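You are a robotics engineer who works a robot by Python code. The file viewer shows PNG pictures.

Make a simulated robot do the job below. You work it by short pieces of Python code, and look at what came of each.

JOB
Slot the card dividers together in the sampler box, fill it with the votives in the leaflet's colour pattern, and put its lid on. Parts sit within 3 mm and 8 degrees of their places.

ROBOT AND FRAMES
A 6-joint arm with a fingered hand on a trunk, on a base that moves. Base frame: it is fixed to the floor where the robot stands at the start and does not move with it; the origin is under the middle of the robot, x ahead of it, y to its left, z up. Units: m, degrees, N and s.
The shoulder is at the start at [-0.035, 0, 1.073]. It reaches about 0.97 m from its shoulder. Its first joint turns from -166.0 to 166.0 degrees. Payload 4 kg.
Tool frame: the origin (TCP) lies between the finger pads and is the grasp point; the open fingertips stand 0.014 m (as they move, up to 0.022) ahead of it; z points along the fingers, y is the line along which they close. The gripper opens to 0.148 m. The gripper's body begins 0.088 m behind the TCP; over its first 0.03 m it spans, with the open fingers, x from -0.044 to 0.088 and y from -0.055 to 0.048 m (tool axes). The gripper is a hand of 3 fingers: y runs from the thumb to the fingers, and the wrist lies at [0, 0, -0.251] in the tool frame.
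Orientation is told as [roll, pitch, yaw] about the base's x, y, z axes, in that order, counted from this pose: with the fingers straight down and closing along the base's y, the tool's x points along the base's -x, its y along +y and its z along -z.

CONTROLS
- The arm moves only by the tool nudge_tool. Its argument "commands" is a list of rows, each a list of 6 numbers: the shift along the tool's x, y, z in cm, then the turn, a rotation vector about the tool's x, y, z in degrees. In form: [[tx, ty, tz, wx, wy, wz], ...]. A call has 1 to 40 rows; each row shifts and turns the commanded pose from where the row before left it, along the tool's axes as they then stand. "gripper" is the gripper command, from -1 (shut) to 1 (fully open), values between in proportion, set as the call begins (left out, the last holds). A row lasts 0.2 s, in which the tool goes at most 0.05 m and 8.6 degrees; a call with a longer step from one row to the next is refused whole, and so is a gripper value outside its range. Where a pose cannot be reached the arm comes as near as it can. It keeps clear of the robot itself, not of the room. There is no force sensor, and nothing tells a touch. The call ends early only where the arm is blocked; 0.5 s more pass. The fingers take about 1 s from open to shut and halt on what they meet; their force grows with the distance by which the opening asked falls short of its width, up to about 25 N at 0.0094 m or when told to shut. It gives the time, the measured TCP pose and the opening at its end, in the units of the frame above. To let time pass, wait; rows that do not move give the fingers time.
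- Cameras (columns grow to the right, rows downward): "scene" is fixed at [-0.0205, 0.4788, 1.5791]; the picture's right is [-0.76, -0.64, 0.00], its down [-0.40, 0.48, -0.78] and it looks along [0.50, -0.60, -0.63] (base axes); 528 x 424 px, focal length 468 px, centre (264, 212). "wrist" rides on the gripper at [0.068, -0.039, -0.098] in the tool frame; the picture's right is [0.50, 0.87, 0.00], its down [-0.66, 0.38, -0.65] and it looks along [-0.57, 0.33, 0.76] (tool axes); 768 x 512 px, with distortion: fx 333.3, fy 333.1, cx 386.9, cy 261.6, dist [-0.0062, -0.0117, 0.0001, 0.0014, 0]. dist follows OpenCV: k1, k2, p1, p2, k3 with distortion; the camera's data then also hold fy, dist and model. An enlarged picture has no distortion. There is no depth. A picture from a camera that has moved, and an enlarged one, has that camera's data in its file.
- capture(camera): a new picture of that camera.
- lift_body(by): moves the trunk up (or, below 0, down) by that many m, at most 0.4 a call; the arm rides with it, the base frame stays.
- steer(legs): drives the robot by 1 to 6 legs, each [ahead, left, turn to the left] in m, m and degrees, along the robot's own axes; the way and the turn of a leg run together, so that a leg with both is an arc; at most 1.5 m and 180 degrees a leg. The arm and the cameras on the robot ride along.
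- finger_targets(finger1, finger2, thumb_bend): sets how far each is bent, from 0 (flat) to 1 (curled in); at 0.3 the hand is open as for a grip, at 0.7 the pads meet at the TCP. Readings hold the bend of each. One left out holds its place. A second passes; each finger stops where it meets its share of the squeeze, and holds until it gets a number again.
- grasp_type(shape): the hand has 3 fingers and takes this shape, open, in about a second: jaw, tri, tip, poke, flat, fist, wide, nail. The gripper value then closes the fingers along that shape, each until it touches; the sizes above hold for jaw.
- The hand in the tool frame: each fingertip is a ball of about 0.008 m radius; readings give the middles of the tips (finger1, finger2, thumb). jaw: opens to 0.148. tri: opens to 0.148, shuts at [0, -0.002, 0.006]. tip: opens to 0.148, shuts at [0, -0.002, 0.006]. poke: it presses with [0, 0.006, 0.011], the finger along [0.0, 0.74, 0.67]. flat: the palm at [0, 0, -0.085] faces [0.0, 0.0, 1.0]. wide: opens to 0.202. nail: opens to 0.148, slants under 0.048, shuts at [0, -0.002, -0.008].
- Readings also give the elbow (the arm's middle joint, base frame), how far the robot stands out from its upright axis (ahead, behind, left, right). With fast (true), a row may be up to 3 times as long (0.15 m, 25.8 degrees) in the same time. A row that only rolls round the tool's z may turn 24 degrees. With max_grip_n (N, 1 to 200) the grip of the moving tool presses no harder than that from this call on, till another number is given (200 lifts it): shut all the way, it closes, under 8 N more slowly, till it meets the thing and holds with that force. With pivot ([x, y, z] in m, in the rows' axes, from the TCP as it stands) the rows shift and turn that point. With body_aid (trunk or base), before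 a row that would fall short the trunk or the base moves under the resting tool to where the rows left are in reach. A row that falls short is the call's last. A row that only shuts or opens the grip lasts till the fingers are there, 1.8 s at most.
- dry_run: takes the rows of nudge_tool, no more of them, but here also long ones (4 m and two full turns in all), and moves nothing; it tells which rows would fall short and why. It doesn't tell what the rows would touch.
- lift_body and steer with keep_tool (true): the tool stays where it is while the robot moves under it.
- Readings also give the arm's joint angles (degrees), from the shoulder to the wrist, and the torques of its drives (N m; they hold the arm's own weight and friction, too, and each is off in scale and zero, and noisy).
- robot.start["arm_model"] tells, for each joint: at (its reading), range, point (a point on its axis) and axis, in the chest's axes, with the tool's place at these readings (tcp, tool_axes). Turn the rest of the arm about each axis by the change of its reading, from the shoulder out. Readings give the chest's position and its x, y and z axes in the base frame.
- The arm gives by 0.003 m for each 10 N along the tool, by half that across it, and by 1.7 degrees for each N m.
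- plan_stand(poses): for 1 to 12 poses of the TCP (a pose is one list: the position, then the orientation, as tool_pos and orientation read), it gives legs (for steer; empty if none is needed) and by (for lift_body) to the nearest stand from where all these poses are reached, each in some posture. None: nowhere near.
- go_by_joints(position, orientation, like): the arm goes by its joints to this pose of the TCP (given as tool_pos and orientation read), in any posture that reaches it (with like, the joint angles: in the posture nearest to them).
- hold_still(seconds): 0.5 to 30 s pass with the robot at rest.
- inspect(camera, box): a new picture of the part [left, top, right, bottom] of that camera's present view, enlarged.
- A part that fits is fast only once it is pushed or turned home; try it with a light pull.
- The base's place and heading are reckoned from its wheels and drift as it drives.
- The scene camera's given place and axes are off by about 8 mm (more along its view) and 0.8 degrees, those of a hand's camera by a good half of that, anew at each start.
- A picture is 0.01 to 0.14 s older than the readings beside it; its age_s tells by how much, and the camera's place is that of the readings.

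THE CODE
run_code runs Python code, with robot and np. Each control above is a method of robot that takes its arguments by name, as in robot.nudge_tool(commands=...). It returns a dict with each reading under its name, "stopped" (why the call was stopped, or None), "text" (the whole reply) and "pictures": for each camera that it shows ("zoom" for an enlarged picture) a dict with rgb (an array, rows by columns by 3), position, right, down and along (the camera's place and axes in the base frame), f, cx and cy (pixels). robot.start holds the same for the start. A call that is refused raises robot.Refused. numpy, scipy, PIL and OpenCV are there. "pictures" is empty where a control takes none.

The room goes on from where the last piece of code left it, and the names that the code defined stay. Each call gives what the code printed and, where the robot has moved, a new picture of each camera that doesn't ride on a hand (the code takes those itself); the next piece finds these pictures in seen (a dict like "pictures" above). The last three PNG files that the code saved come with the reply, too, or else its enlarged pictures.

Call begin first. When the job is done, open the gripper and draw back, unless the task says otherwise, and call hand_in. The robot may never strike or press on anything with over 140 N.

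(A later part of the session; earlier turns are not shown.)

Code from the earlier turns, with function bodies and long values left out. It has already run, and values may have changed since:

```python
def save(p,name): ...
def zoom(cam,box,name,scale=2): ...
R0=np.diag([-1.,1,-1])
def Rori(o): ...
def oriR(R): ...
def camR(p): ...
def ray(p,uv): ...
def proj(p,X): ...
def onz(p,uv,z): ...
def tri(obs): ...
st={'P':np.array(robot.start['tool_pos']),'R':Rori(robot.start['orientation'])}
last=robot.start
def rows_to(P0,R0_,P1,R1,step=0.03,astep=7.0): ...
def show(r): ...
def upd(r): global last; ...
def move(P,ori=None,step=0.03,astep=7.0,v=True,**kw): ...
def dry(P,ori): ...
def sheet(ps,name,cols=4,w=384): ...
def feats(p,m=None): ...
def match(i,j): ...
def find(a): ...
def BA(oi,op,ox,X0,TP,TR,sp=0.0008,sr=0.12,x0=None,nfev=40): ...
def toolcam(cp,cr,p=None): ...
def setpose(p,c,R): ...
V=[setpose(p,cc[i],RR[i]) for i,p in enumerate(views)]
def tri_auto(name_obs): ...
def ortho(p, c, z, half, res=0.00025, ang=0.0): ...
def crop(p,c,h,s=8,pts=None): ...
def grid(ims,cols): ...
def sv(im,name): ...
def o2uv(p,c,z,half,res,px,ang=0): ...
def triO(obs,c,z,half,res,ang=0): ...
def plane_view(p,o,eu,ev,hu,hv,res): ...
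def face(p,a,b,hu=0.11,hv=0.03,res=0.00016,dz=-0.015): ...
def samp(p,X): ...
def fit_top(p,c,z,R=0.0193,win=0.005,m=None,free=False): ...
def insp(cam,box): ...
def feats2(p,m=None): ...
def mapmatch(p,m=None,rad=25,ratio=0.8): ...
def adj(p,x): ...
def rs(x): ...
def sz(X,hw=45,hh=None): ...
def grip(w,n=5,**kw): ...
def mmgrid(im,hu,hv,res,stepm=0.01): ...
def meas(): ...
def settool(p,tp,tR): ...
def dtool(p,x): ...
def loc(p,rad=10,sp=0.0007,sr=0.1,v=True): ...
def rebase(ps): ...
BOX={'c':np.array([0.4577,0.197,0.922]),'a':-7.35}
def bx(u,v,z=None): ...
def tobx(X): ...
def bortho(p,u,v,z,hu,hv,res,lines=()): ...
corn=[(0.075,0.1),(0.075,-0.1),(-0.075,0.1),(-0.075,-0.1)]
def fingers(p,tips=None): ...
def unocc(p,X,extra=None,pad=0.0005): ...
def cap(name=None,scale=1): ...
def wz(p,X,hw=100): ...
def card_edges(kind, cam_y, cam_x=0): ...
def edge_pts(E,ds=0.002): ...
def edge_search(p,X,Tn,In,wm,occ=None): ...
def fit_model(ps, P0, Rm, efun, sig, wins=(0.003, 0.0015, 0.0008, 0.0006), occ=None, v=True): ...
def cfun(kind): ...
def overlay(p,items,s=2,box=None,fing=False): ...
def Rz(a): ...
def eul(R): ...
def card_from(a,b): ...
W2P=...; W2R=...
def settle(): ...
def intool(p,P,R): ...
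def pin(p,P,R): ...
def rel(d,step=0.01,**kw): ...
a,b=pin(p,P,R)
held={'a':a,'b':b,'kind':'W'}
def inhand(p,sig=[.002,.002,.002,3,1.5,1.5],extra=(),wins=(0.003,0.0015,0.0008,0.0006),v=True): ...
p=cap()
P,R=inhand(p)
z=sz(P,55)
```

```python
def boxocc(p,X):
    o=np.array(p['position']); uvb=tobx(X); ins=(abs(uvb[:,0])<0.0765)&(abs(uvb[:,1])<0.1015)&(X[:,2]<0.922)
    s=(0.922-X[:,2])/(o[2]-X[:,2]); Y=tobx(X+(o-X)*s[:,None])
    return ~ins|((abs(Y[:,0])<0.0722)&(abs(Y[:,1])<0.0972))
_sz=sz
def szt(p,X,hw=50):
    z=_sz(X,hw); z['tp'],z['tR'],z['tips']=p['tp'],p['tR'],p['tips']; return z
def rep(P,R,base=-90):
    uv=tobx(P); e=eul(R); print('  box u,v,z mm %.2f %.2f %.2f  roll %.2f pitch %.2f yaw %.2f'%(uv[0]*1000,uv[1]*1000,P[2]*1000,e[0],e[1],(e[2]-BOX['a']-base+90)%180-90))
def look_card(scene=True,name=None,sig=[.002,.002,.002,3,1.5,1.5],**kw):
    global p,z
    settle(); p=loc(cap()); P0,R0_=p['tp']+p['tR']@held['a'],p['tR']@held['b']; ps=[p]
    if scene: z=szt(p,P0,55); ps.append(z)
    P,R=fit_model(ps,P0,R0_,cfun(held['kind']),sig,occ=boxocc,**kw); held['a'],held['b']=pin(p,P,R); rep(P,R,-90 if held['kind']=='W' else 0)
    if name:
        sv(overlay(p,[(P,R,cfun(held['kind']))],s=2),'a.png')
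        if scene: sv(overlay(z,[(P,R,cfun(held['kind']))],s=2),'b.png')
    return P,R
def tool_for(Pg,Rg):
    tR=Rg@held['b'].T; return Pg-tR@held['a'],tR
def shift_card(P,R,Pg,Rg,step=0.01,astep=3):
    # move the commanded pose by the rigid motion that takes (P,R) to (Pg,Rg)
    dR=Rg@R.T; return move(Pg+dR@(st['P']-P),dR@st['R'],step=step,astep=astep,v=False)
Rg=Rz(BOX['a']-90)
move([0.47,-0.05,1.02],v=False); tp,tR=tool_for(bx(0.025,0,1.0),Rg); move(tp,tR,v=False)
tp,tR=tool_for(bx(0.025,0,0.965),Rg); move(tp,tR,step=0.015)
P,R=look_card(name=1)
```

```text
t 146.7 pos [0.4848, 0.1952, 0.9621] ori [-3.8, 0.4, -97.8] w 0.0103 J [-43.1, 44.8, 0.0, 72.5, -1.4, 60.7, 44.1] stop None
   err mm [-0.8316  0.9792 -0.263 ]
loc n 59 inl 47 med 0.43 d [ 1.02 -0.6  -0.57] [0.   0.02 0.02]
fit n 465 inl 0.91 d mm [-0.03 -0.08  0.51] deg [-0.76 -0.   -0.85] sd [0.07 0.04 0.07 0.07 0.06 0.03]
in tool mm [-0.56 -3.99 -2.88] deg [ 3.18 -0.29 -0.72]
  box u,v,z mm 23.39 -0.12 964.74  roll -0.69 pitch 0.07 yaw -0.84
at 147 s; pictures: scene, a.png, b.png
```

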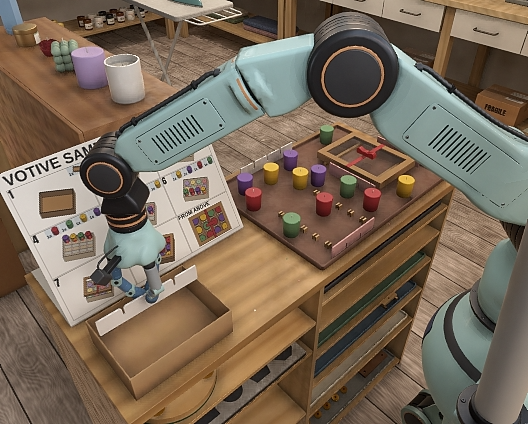

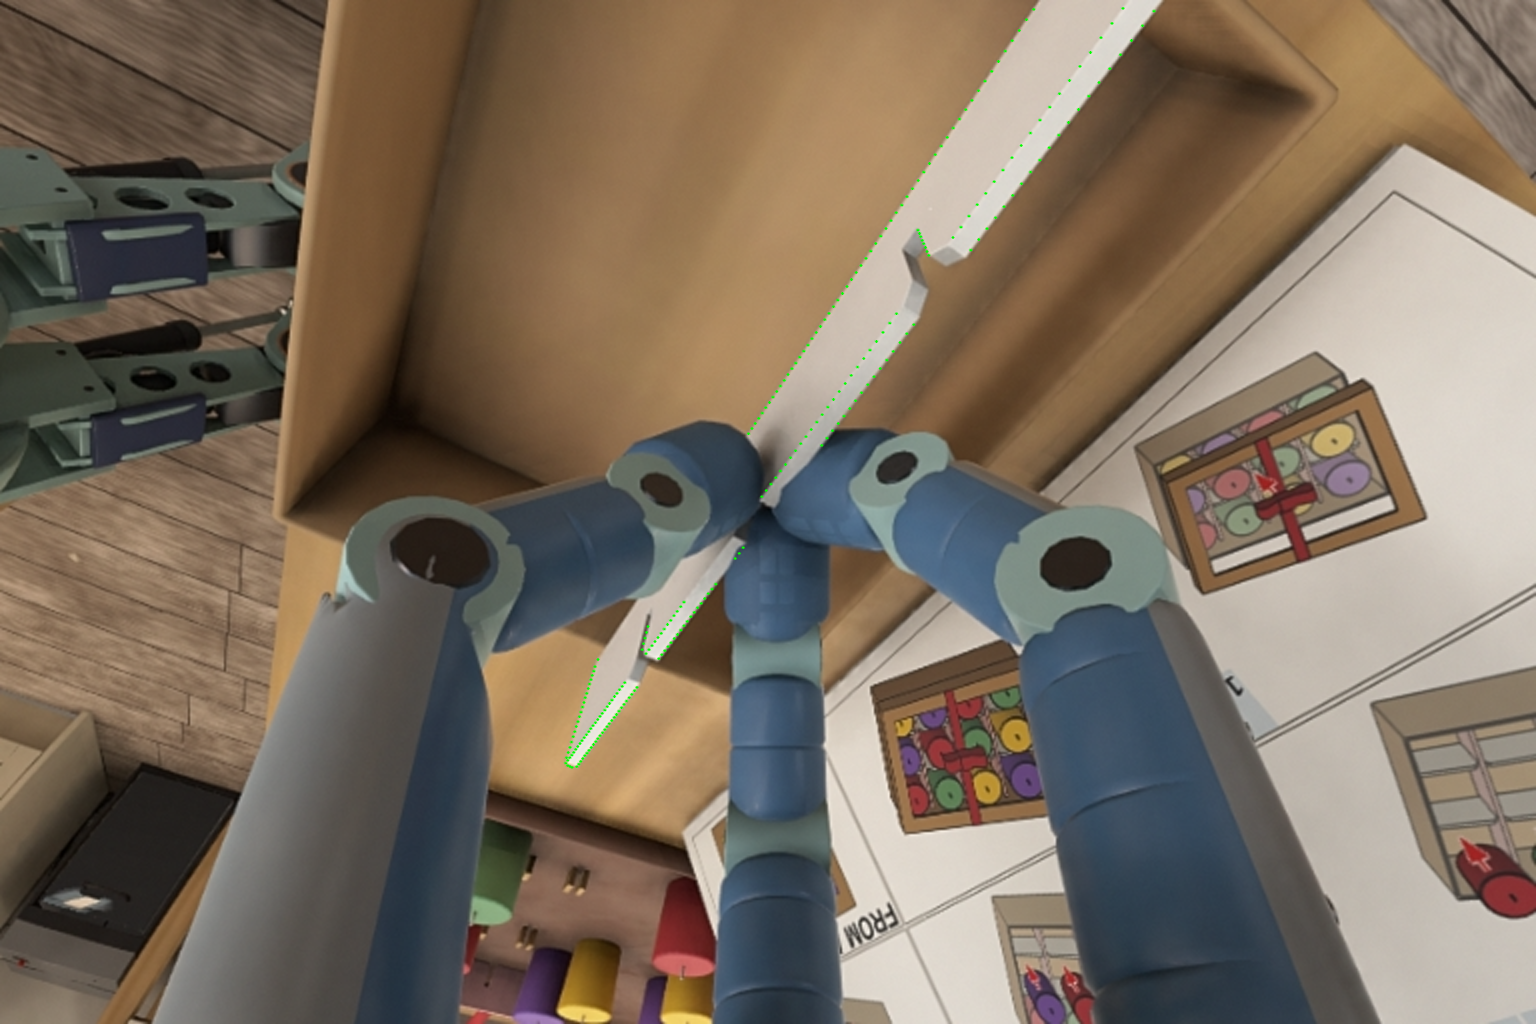

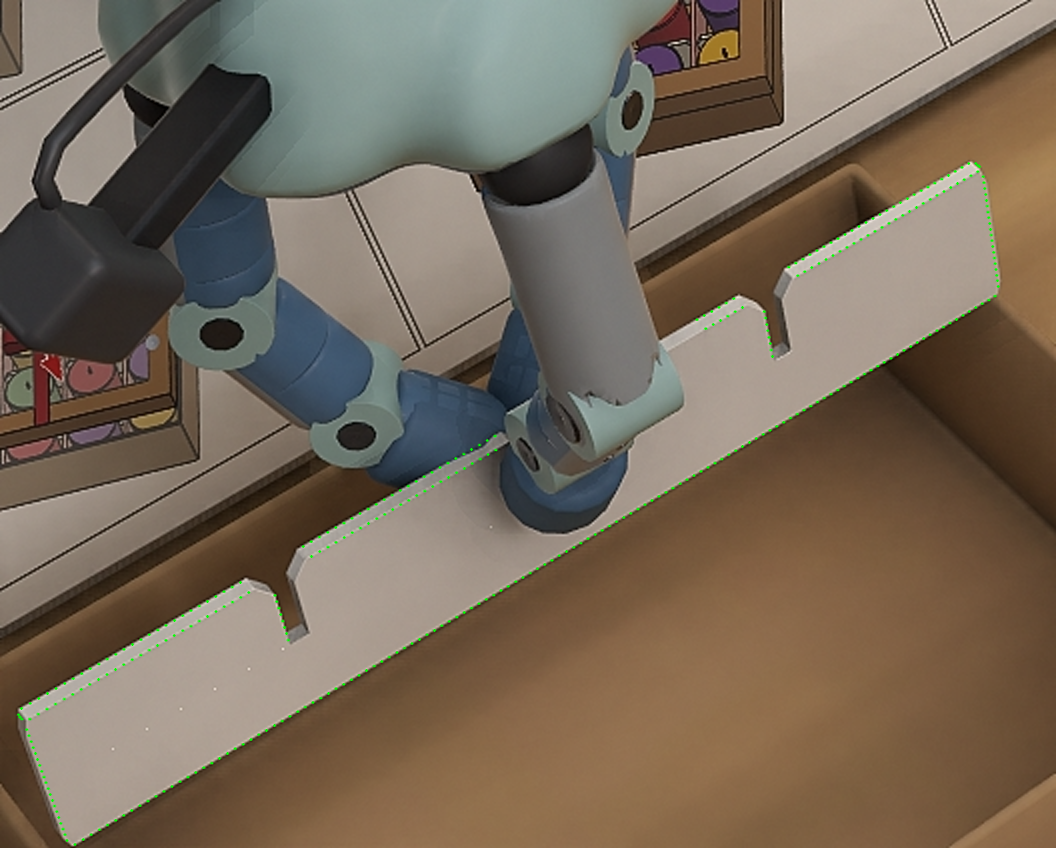

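```python
for k in range(3):
    settle(); p=cap(); inhand(p,v=False)
def box_edges(c):
    E=[];U,Vv=0.0765,0.1015; ui,vi=0.0735,0.0985
    for s in (-1,1):
        # silhouettes of the rim, seen from camera c (box frame, origin at the rim's centre)
        if s*c[0]<U: E.append(([s*(U-.0003),-vi+.004,-.0003],[s*(U-.0003),vi-.004,-.0003],None))
        if s*c[1]<Vv: E.append(([-ui+.004,s*(Vv-.0003),-.0003],[ui-.004,s*(Vv-.0003),-.0003],None))
        if s*c[0]>ui: E.append(([s*(ui+.0003),-vi+.004,-.0003],[s*(ui+.0003),vi-.004,-.0003],None))
        if s*c[1]>vi: E.append(([-ui+.004,s*(vi+.0003),-.0003],[ui-.004,s*(vi+.0003),-.0003],None))
    return E
Zc=[sz(bx(*c),20) for c in corn]
sv(grid([bortho(z_,*c,0.922,0.014,0.014,0.00008,[(k,s*v) for k,vs in (('u',(0.0735,0.0765)),('v',(0.0985,0.1015))) for v in vs for s in(-1,1)]) for z_,c in zip(Zc,corn)],4),'a.png')
```

```text
in tool mm [-0.56 -3.85 -2.5 ] deg [ 3.09 -0.27 -0.72]
in tool mm [-0.58 -3.8  -2.39] deg [ 3.07 -0.33 -0.74]
in tool mm [-0.58 -3.79 -2.37] deg [ 3.06 -0.35 -0.75]
at 149 s; pictures: scene, a.png
```

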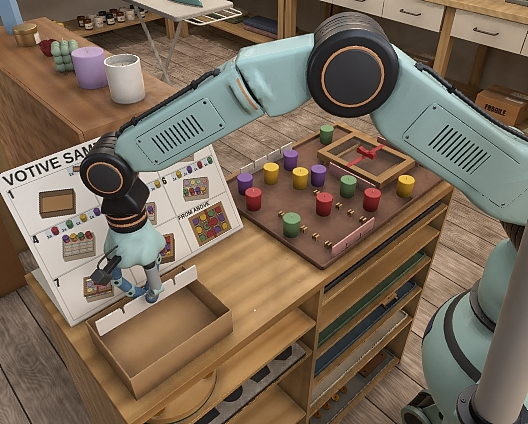

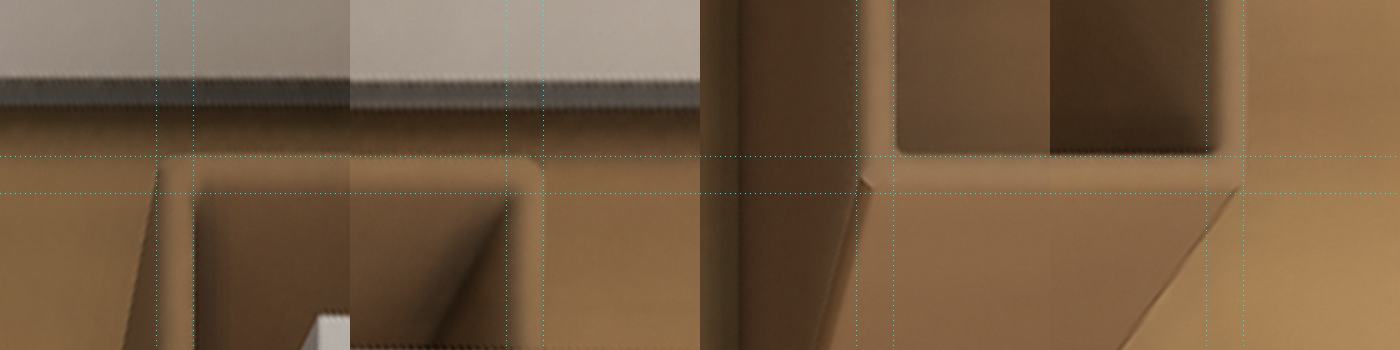

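```python
P,R=look_card()
shift_card(P,R,bx(0.023,0,0.961),Rz(BOX['a']-90+10)); P,R=look_card()
shift_card(P,R,bx(0.023,0,0.935),Rz(BOX['a']-90+10),step=0.005); P,R=look_card()
shift_card(P,R,bx(0.023,0,0.906),Rz(BOX['a']-90+10),step=0.005); P,R=look_card(name=1)
```

```text
loc n 60 inl 50 med 0.42 d [ 0.97 -0.65 -0.5 ] [-0.01  0.02  0.02]
fit n 465 inl 0.90 d mm [-0.03 -0.19  0.57] deg [0.13 0.09 0.03] sd [0.08 0.04 0.07 0.07 0.06 0.03]
in tool mm [-0.55 -4.01 -2.93] deg [ 3.18 -0.26 -0.71]
  box u,v,z mm 23.33 -0.11 964.91  roll -0.69 pitch 0.09 yaw -0.82
loc n 53 inl 43 med 0.44 d [ 0.27 -0.14 -1.28] [0.03 0.06 0.03]
fit n 436 inl 0.92 d mm [-0.03  0.02 -0.09] deg [-0.03 -0.04 -0.02] sd [0.08 0.05 0.08 0.07 0.06 0.03]
in tool mm [-0.51 -3.98 -2.84] deg [ 3.16 -0.3  -0.73]
  box u,v,z mm 22.79 0.43 961.63  roll -0.04 pitch 0.15 yaw 10.00
loc n 49 inl 32 med 0.57 d [ 0.48 -0.27 -0.02] [-0.09  0.05  0.01]
fit n 431 inl 0.94 d mm [ 0.13  0.11 -0.33] deg [-0.09  0.04 -0.02] sd [0.09 0.05 0.09 0.07 0.07 0.03]
in tool mm [-0.65 -3.86 -2.52] deg [ 3.07 -0.26 -0.74]
  box u,v,z mm 23.60 -0.05 934.83  roll -0.16 pitch 0.09 yaw 9.96
loc n 39 inl 20 med 0.77 d [-0.25 -0.16  0.19] [-0.1   0.02  0.04]
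fit n 404 inl 0.95 d mm [-0.02  0.08 -0.22] deg [-0.02 -0.04 -0.03] sd [0.09 0.05 0.09 0.07 0.07 0.03]
in tool mm [-0.63 -3.76 -2.3 ] deg [ 3.06 -0.29 -0.78]
  box u,v,z mm 22.70 0.18 906.01  roll 0.11 pitch -0.33 yaw 9.97
at 155 s; pictures: scene, a.png, b.png
```

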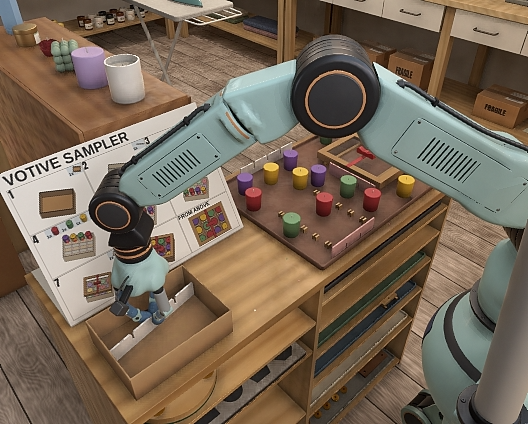

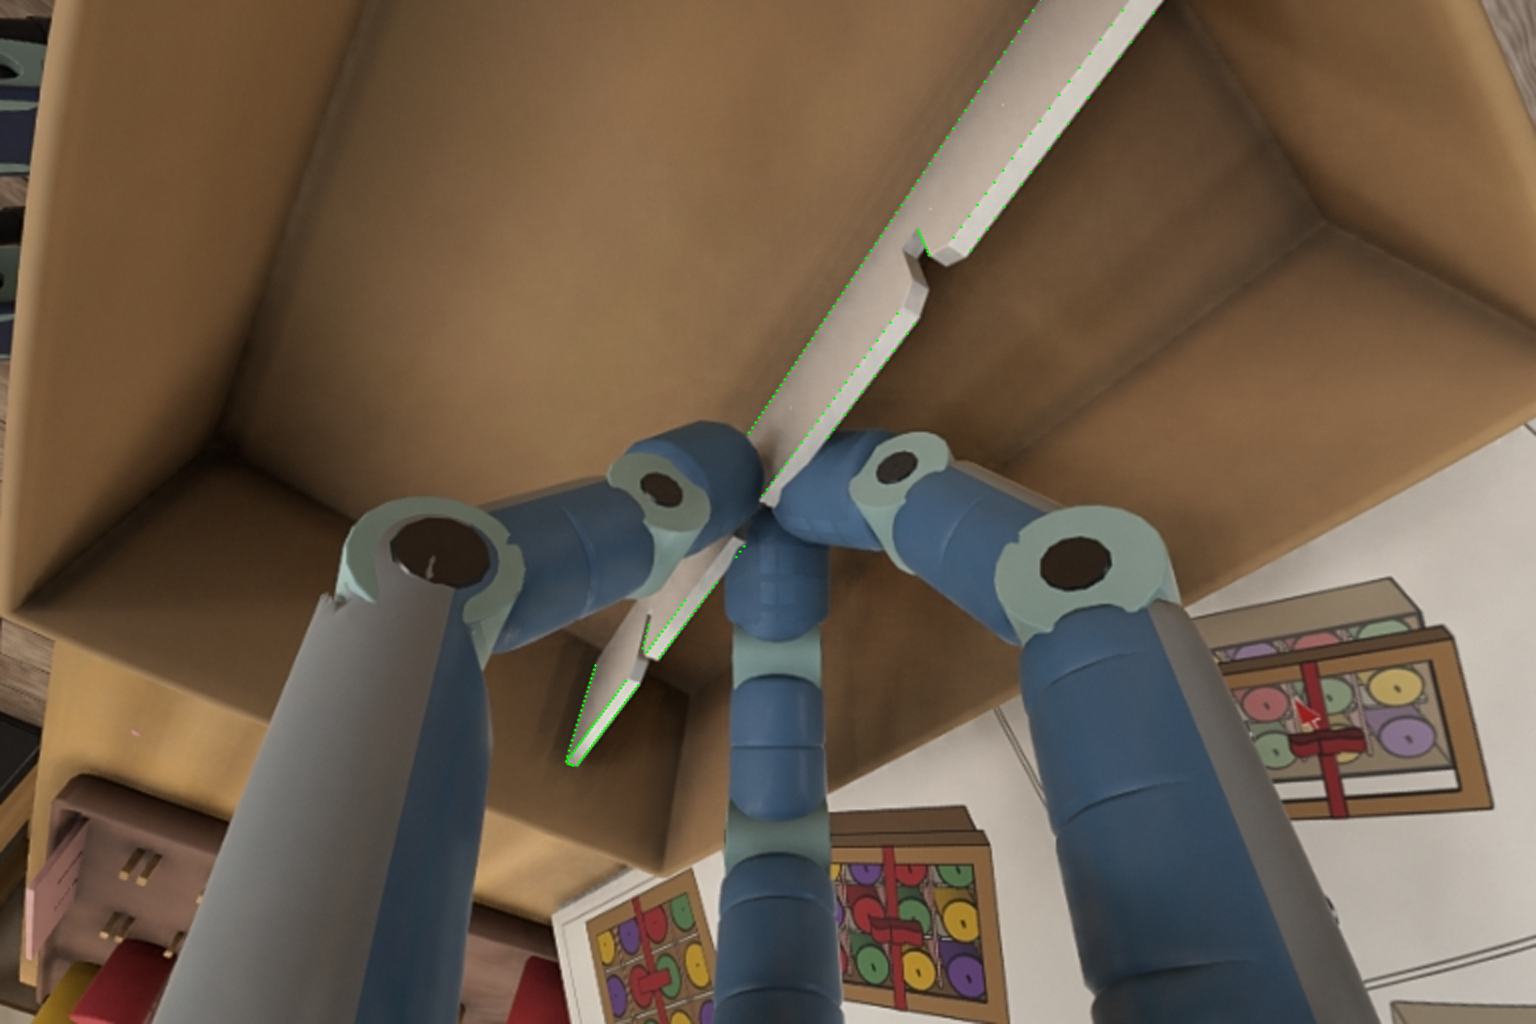

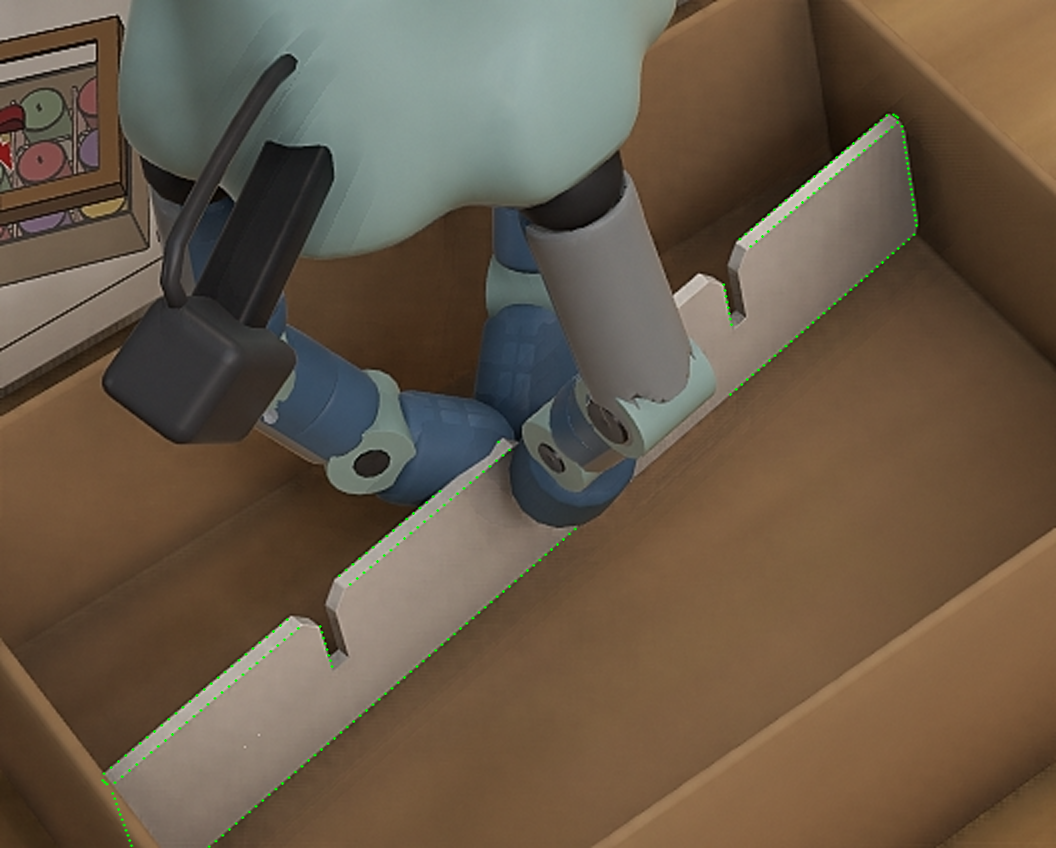

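```python
Rg=Rz(BOX['a']-90)
shift_card(P,R,bx(0.025,0,0.904),Rg,astep=2); P,R=look_card()
shift_card(P,R,bx(0.025,0,0.901),Rg); P,R=look_card()
shift_card(P,R,bx(0.025,0,0.8995),Rg); P,R=look_card(name=1)
```

```text
loc n 39 inl 19 med 0.82 d [ 0.23 -1.08 -0.49] [-0.05  0.04 -0.01]
fit n 435 inl 0.94 d mm [ 0.03  0.02 -0.01] deg [-0.04 -0.08 -0.01] sd [0.08 0.05 0.08 0.07 0.06 0.03]
in tool mm [-0.66 -3.74 -2.29] deg [ 3.02 -0.37 -0.79]
  box u,v,z mm 25.45 -0.55 903.34  roll -0.09 pitch -0.13 yaw 0.33
loc n 31 inl 16 med 0.79 d [ 0.5   0.27 -0.44] [-0.12  0.04  0.1 ]
fit n 437 inl 0.94 d mm [-0.13 -0.15  0.44] deg [0.09 0.21 0.07] sd [0.09 0.05 0.08 0.07 0.06 0.04]
in tool mm [-0.52 -3.91 -2.73] deg [ 3.11 -0.17 -0.71]
  box u,v,z mm 25.04 -0.41 901.81  roll -0.03 pitch 0.03 yaw -0.04
loc n 33 inl 12 med 0.89 d [ 0.37  0.35 -0.56] [-0.03  0.04  0.07]
fit n 438 inl 0.95 d mm [0.15 0.06 0.38] deg [ 0.46  0.01 -0.03] sd [0.08 0.05 0.08 0.07 0.07 0.04]
in tool mm [-0.67 -3.88 -3.11] deg [ 3.56 -0.16 -0.74]
  box u,v,z mm 24.28 0.14 900.33  roll 0.40 pitch 0.10 yaw -0.07
at 159 s; pictures: scene, a.png, b.png
```

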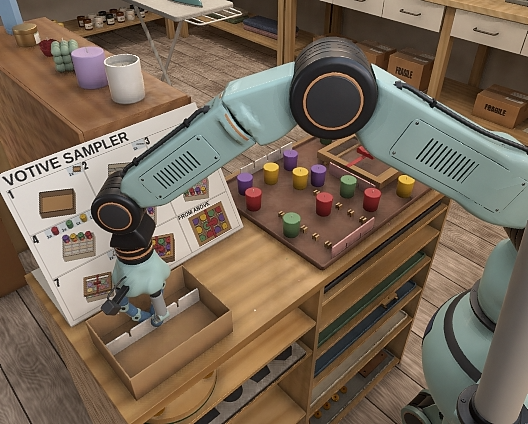

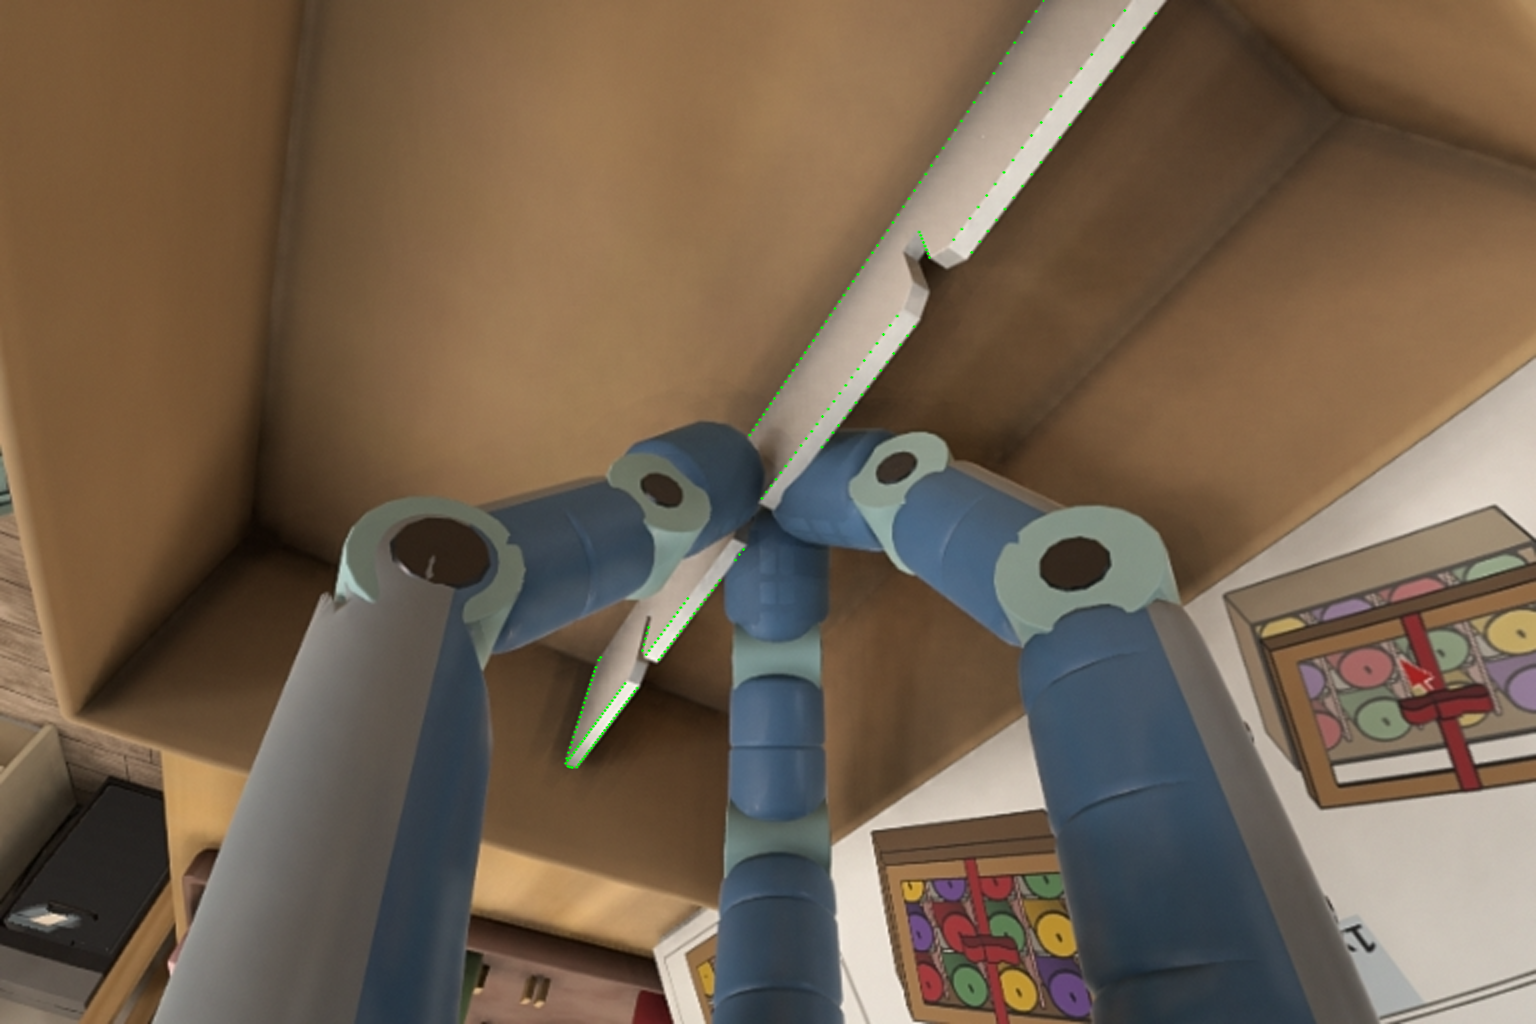

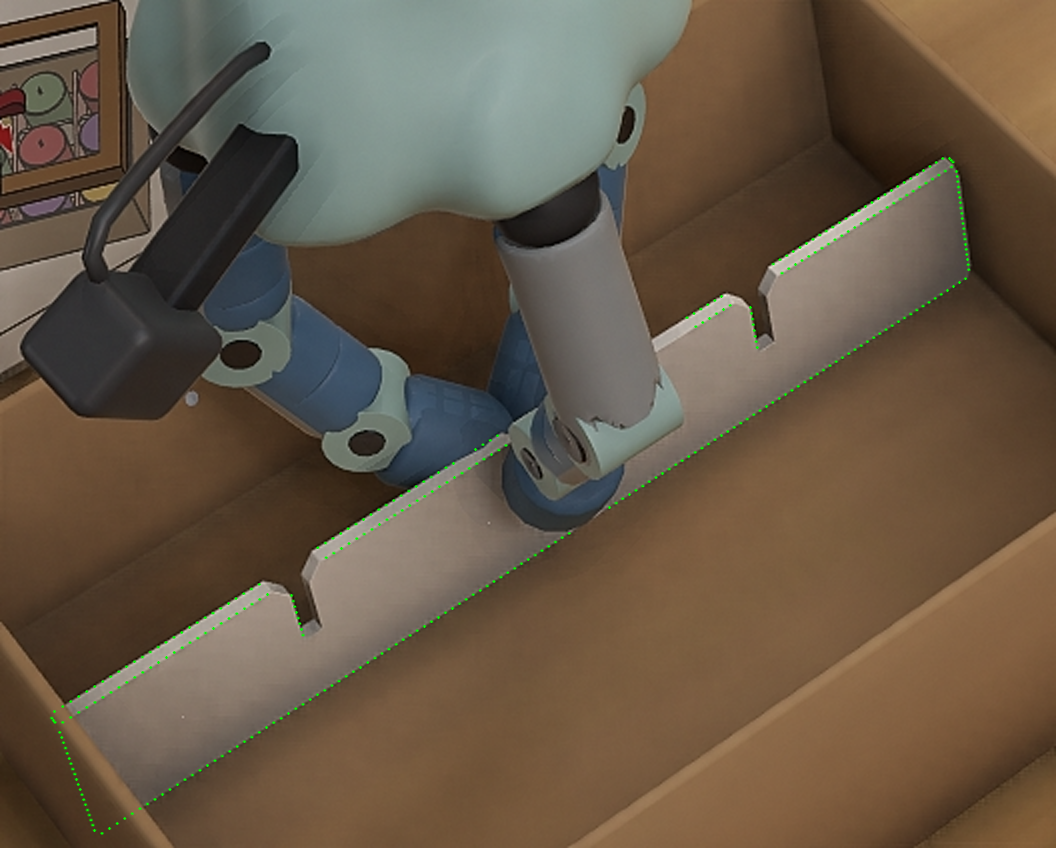

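```python
rel(Rz(BOX['a'])@np.array([0.0004,0,0])); 
grip(0.02,n=6); P,R=look_card(name=1,sig=[.002,.003,.003,6,1,1.5])
```

```text
grip 0.02 -> 0.0195 [0.65, 0.65, 0.65] [[0.0152, 0.0084, 0.0061], [-0.0146, 0.0099, 0.0055], [-0.0007, -0.0182, 0.0055]]
loc n 28 inl 7 med 0.96 d [-0.54  0.41  0.21] [-0.01 -0.01 -0.01]
fit n 466 inl 0.96 d mm [-0.1  -0.92  0.52] deg [-0.3  -0.12 -0.04] sd [0.09 0.04 0.07 0.07 0.06 0.03]
in tool mm [-0.55 -4.83 -3.58] deg [ 3.27 -0.28 -0.78]
  box u,v,z mm 24.97 0.13 899.71  roll 0.14 pitch -0.07 yaw -0.19
at 161 s; pictures: scene, a.png, b.png
```

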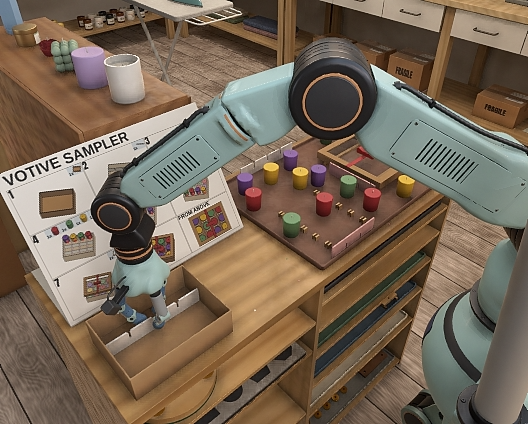

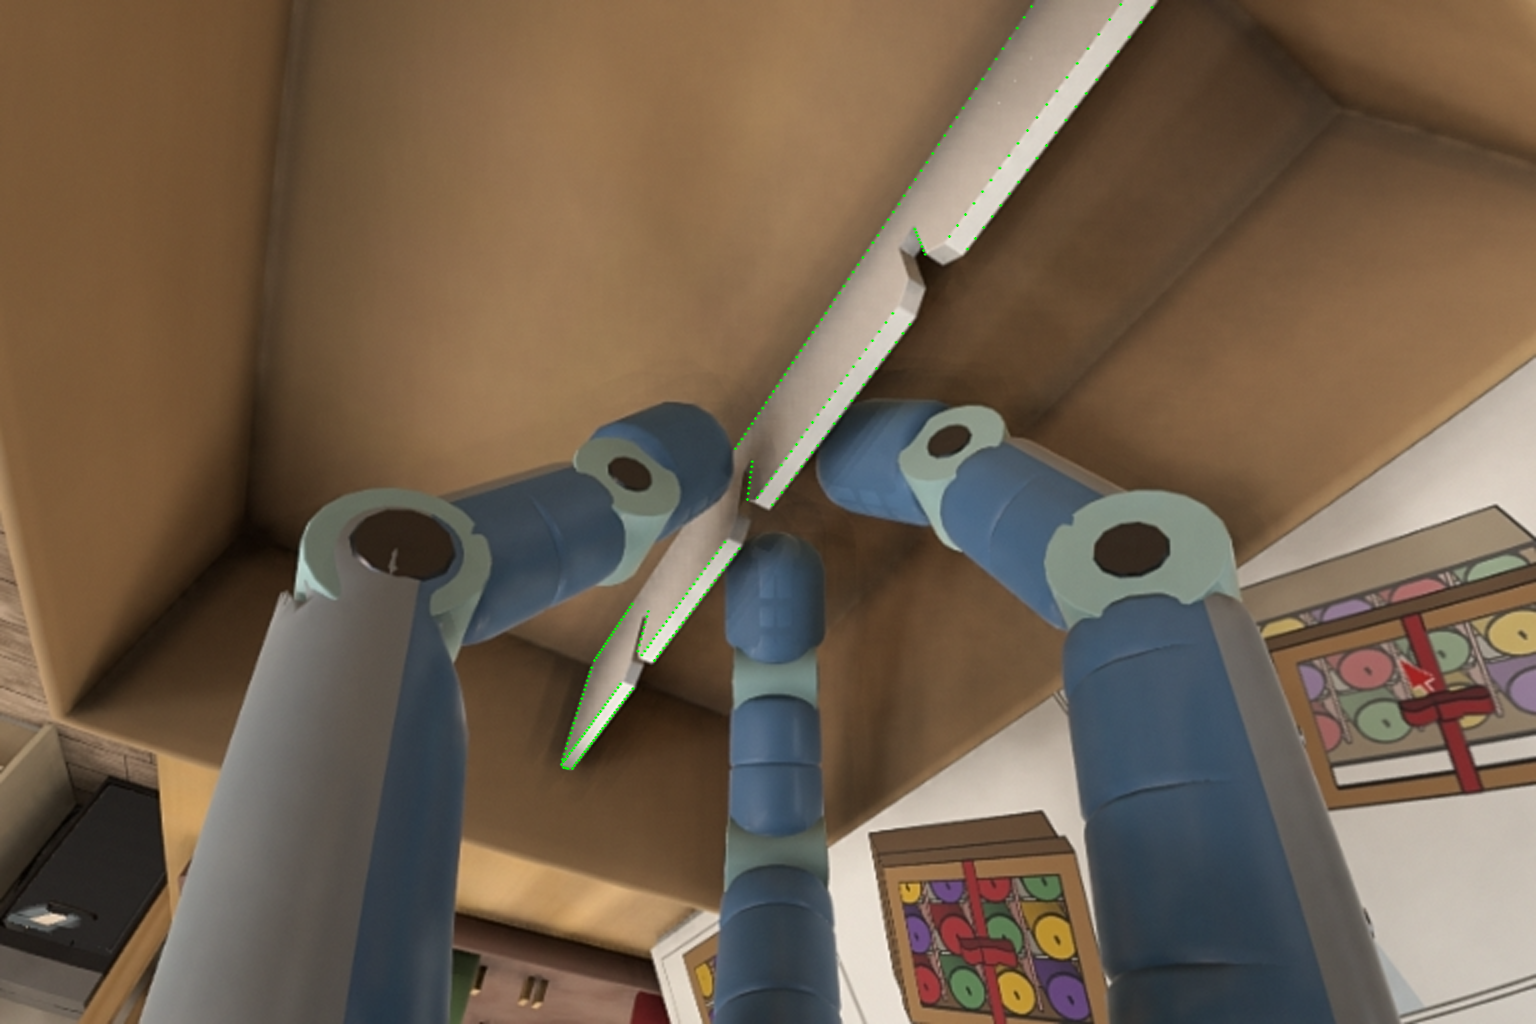

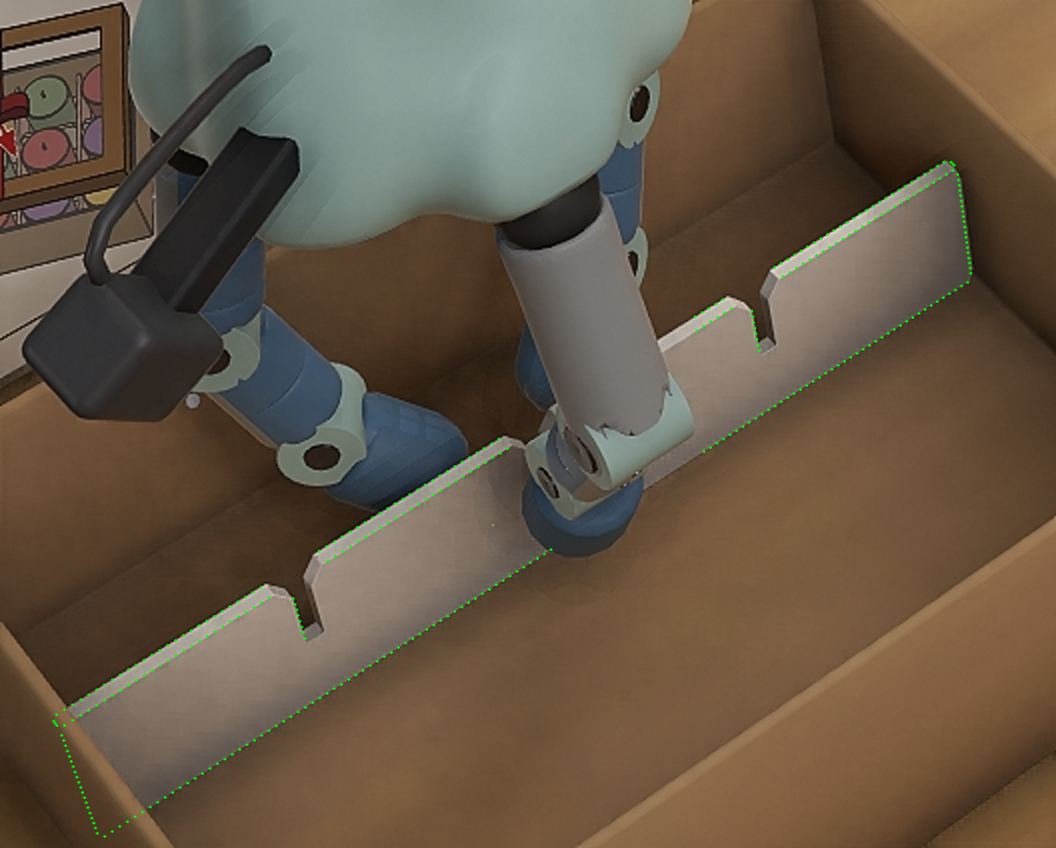

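```python
WB=(P.copy(),R.copy())
rel([0,0,0.015],step=0.004); rel([0,0,0.09],step=0.02)
W1P,W1R=np.array([0.6722,-0.3554,0.9024]),Rz(-95.5)
W1P,W1R=fit_model([V[i] for i in (2,3,5,6)],W1P,W1R,cfun('W'),[.002,.002,.0005,.3,.1,1],wins=(0.0015,0.001,0.0008)); print(W1P,eul(W1R))
move([0.47,-0.1,1.02],[0,0,-96],v=False); grip(0.024); move([0.58,-0.33,1.0],v=False)
G=W1P+W1R[:,1]*0.0031; yaw=eul(W1R)[2]
for z_ in (0.97,0.935,0.9): dry([G[0],G[1],z_],[0,0,yaw])
```

```text
fit n 1110 inl 0.51 d mm [-0.15 -1.19  0.64] deg [0.94 0.09 0.03] sd [0.05 0.08 0.07 0.08 0.05 0.05]
[ 0.671  -0.3551  0.903 ] [  0.942    0.0861 -95.468 ]
grip 0.024 -> 0.0241 [0.64, 0.64, 0.63] [[0.0171, 0.01, 0.0066], [-0.0167, 0.011, 0.0059], [-0.0004, -0.0205, 0.0057]]
every row is in reach
fingertips at the last pose, as now bent (base frame): [[0.685, -0.339, 0.963], [0.682, -0.373, 0.963], [0.654, -0.353, 0.963]]
every row is in reach
fingertips at the last pose, as now bent (base frame): [[0.685, -0.339, 0.928], [0.682, -0.373, 0.928], [0.654, -0.353, 0.928]]
every row is in reach
fingertips at the last pose, as now bent (base frame): [[0.685, -0.339, 0.893], [0.682, -0.373, 0.893], [0.654, -0.353, 0.893]]
at 170 s; pictures: scene
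```

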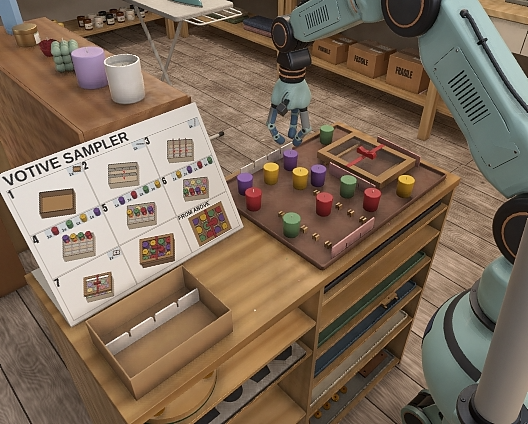

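```python
W1R=Rz(-95.47)
move([G[0],G[1],0.97],[0,0,yaw],step=0.02,v=False); move([G[0],G[1],0.93],step=0.01); settle(); p=cap()
P,R=fit_model([p],W1P,W1R,cfun('W'),[.002,.003,.001,.3,.2,.7]); pin(p,P,R); sv(overlay(p,[(P,R,cfun('W'))]),'a.png')
```

```text
t 172.8 pos [0.6733, -0.3558, 0.9305] ori [-0.2, -0.2, -95.4] w 0.0241 J [8.1, 63.6, 0.0, 36.4, 0.8, 73.9, -10.3] stop None
   err mm [-0.8103 -0.3649  0.5   ]
fit n 223 inl 0.99 d mm [-0.04  0.87 -0.03] deg [ 0.04  0.01 -0.09] sd [0.16 0.12 0.39 0.1  0.16 0.05]
in tool mm [ 0.38 -1.62 27.28] deg [ 0.2   0.14 -0.36]
at 173 s; pictures: scene, a.png
```

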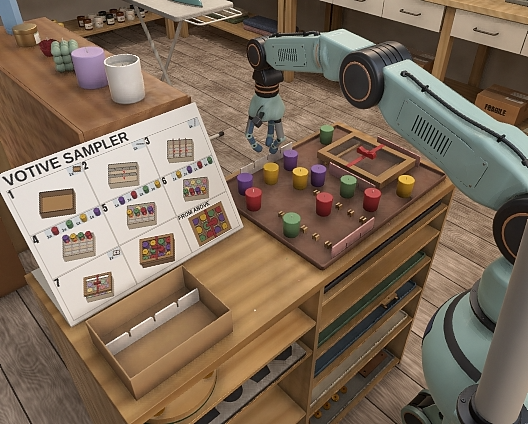

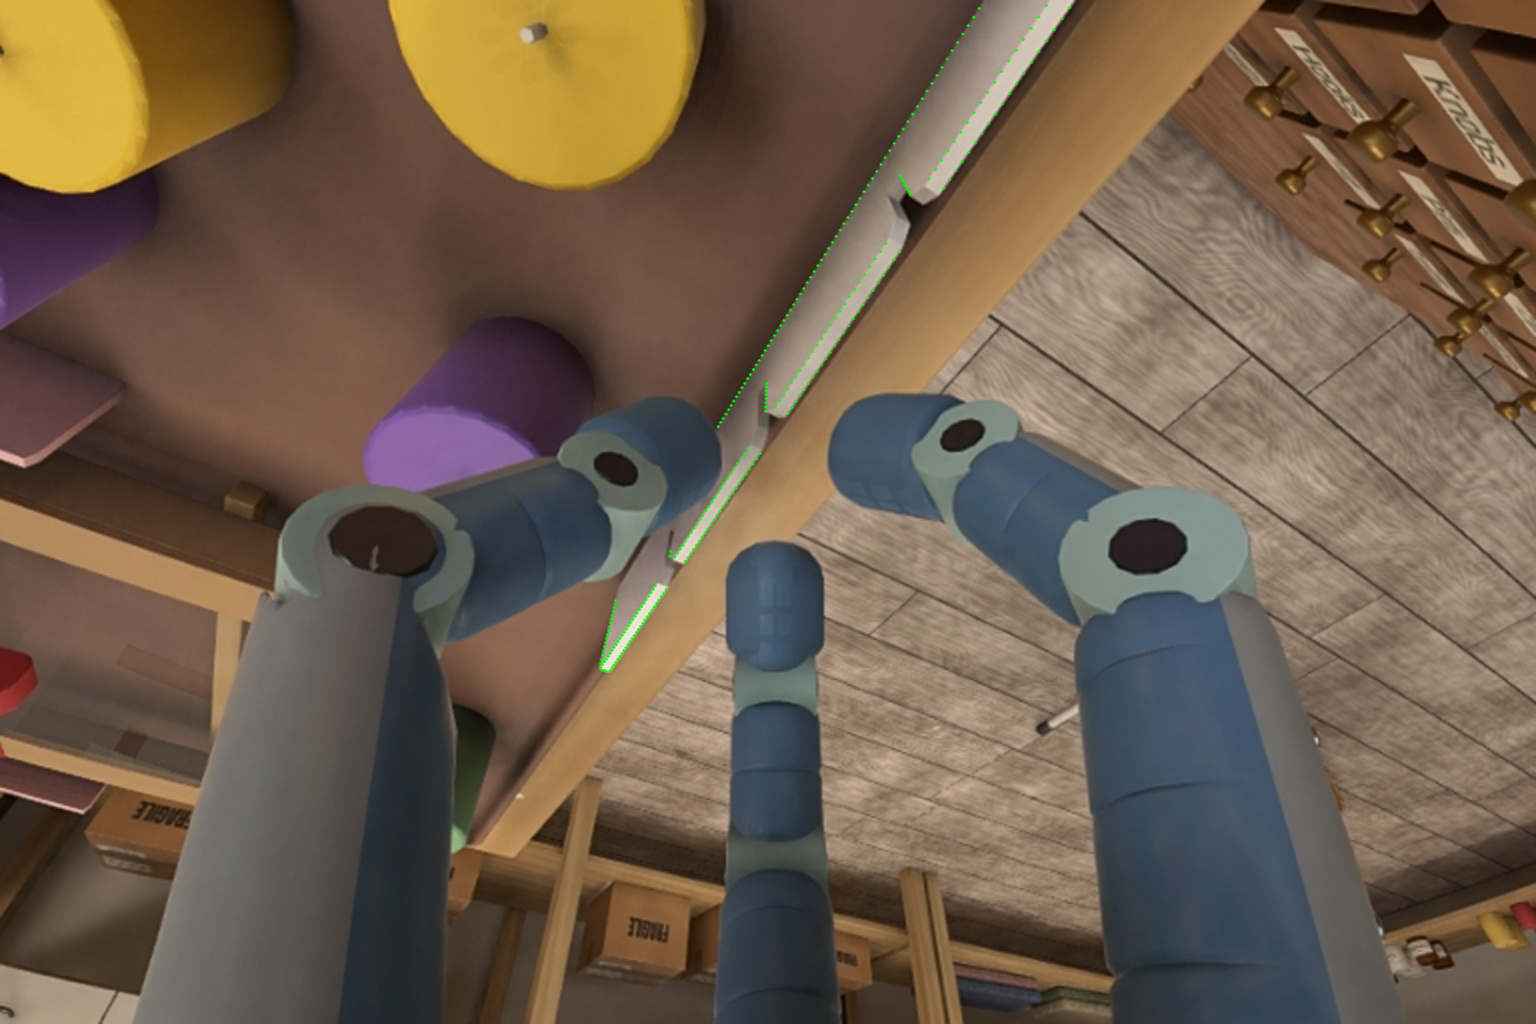

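```python
def align(p,P,R,goal,step=0.005,turn=True):
    a,b=intool(p,P,R); d=p['tR']@(a-np.array(goal)); dy=eul(R0@b)[2] if turn else 0
    move(st['P']+d,Rz(dy)@st['R'],step=step,v=False)
def see_card(kind,P,R,sig=[.002,.002,.001,.3,.2,.5]):
    global p
    settle(); p=cap(); P,R=fit_model([p],P,R,cfun(kind),sig); pin(p,P,R); return P,R
align(p,P,R,[0,-0.0036,0.018]); P,R=see_card('W',P,R)
align(p,P,R,[0,-0.0036,-0.002]); P,R=see_card('W',P,R)
a,b=intool(p,P,R)
if np.abs(a-[0,-0.0036,-0.002]).max()>0.0006: align(p,P,R,[0,-0.0036,-0.002]); P,R=see_card('W',P,R)
held.update(kind='W'); held['a'],held['b']=intool(p,P,R)
grip(0,n=8,max_grip_n=6); p=cap(); P,R=inhand(p,[.002,.002,.001,5,1,2])
rel([0,0,0.012],step=0.003); rel([-0.01,0,0.05],step=0.015); settle(); p=cap(); P,R=inhand(p)
sv(overlay(p,[(P,R,cfun('W'))]),'a.png')
```

```text
fit n 225 inl 0.98 d mm [-0.29  0.46 -1.01] deg [0.05 0.06 0.02] sd [0.17 0.13 0.4  0.11 0.16 0.05]
in tool mm [-0.48 -3.66 18.18] deg [0.18 0.15 0.16]
fit n 243 inl 0.99 d mm [ 0.52 -1.39  0.08] deg [-0.03  0.01 -0.03] sd [0.16 0.13 0.33 0.1  0.15 0.05]
in tool mm [ 0.42 -3.85 -1.95] deg [0.21 0.17 0.17]
grip 0 -> 0.0006 [0.7, 0.7, 0.7] [[0.0058, 0.0055, 0.0067], [-0.0067, 0.0054, 0.0058], [-0.0006, -0.0095, 0.0063]]
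fit n 203 inl 1.00 d mm [0.18 1.15 0.1 ] deg [ 1.53 -0.23 -0.3 ] sd [0.18 0.22 0.55 0.16 0.27 0.1 ]
in tool mm [ 0.24 -2.69 -2.06] deg [ 1.74 -0.06 -0.13]
fit n 205 inl 0.97 d mm [ 0.04  0.36 -0.64] deg [-0.25 -1.83 -0.28] sd [0.16 0.21 0.56 0.14 0.29 0.1 ]
in tool mm [ 0.2  -2.31 -1.44] deg [ 1.49 -1.88 -0.46]
at 182 s; pictures: scene, a.png
```

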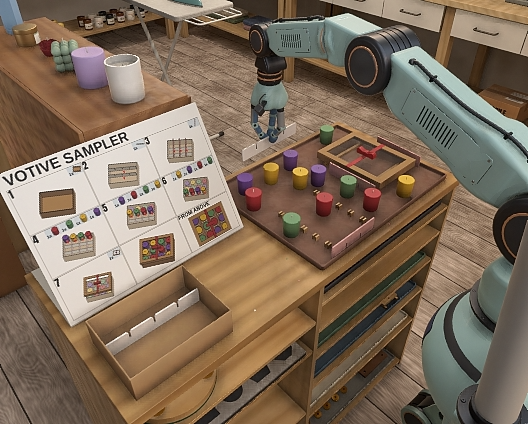

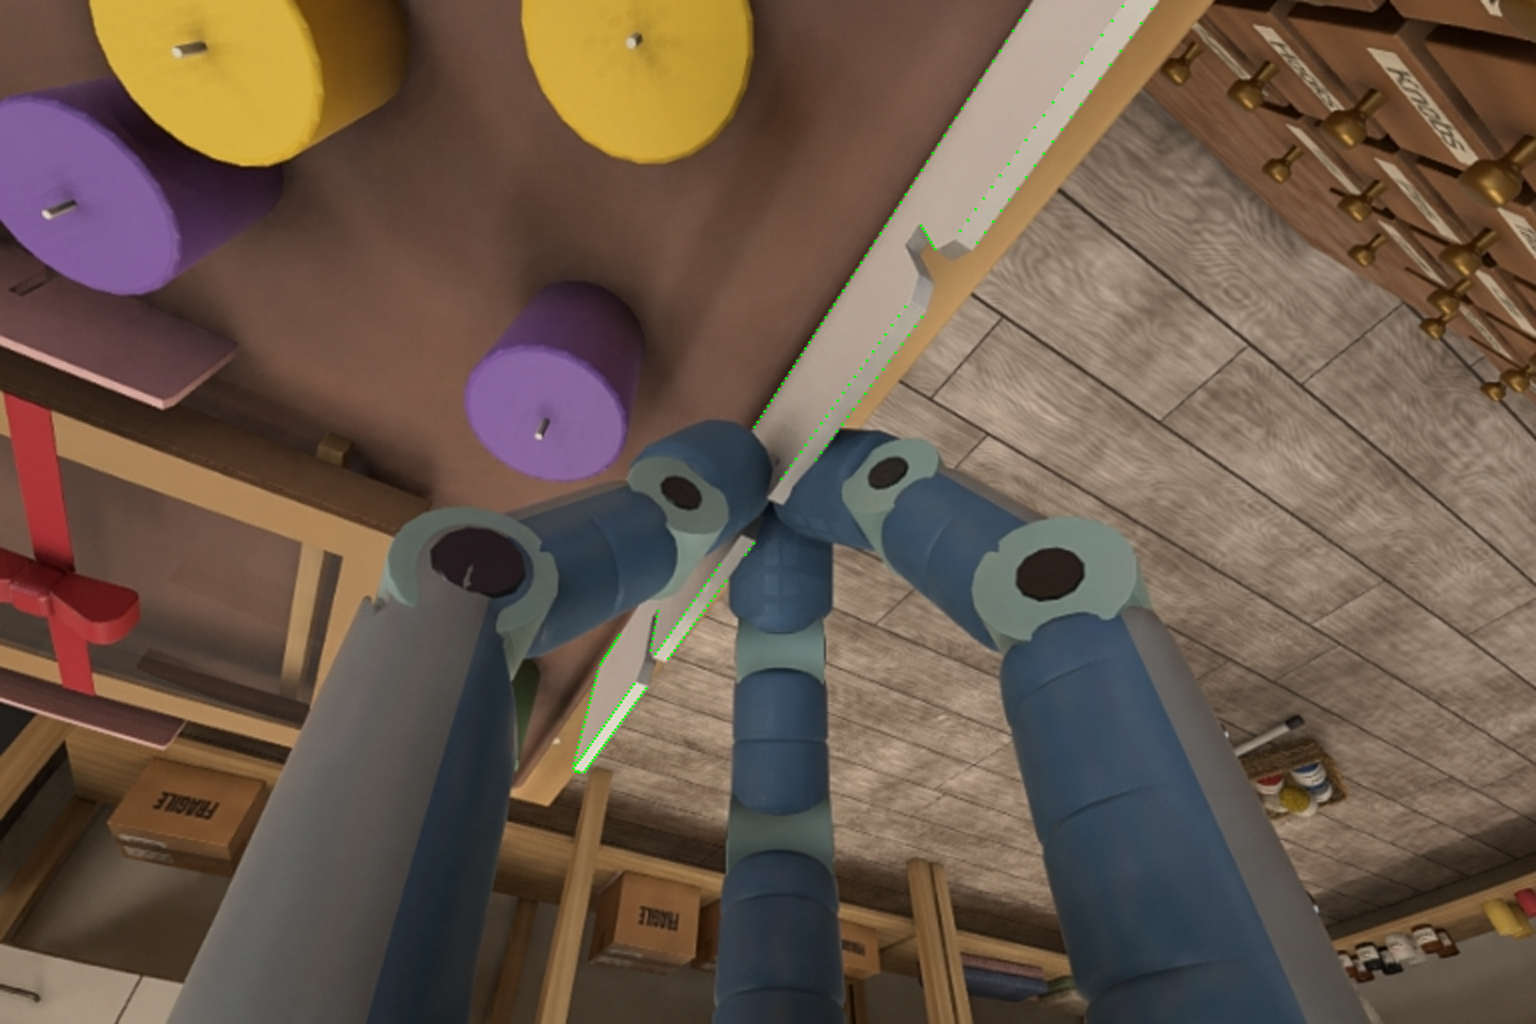

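```python
for k in range(3):
    settle(); p=cap(); inhand(p,v=False); print(last['gripper_width'],last['bend'],last['fingertips'])
```

```text
in tool mm [ 0.17 -2.22 -1.2 ] deg [ 1.44 -2.01 -0.51]
0.0005 [0.7, 0.7, 0.7] [[0.0058, 0.0055, 0.0067], [-0.0067, 0.0054, 0.0058], [0.0006, -0.0084, 0.0058]]
in tool mm [ 0.16 -2.21 -1.18] deg [ 1.44 -2.03 -0.51]
0.0005 [0.7, 0.7, 0.7] [[0.0058, 0.0055, 0.0067], [-0.0067, 0.0054, 0.0058], [0.0006, -0.0084, 0.0058]]
in tool mm [ 0.13 -2.35 -1.3 ] deg [ 1.71 -1.81 -0.6 ]
0.0009 [0.7, 0.7, 0.7] [[0.0058, 0.0055, 0.0067], [-0.0067, 0.0054, 0.0058], [0.0003, -0.0093, 0.0065]]
at 183 s; pictures: scene
```

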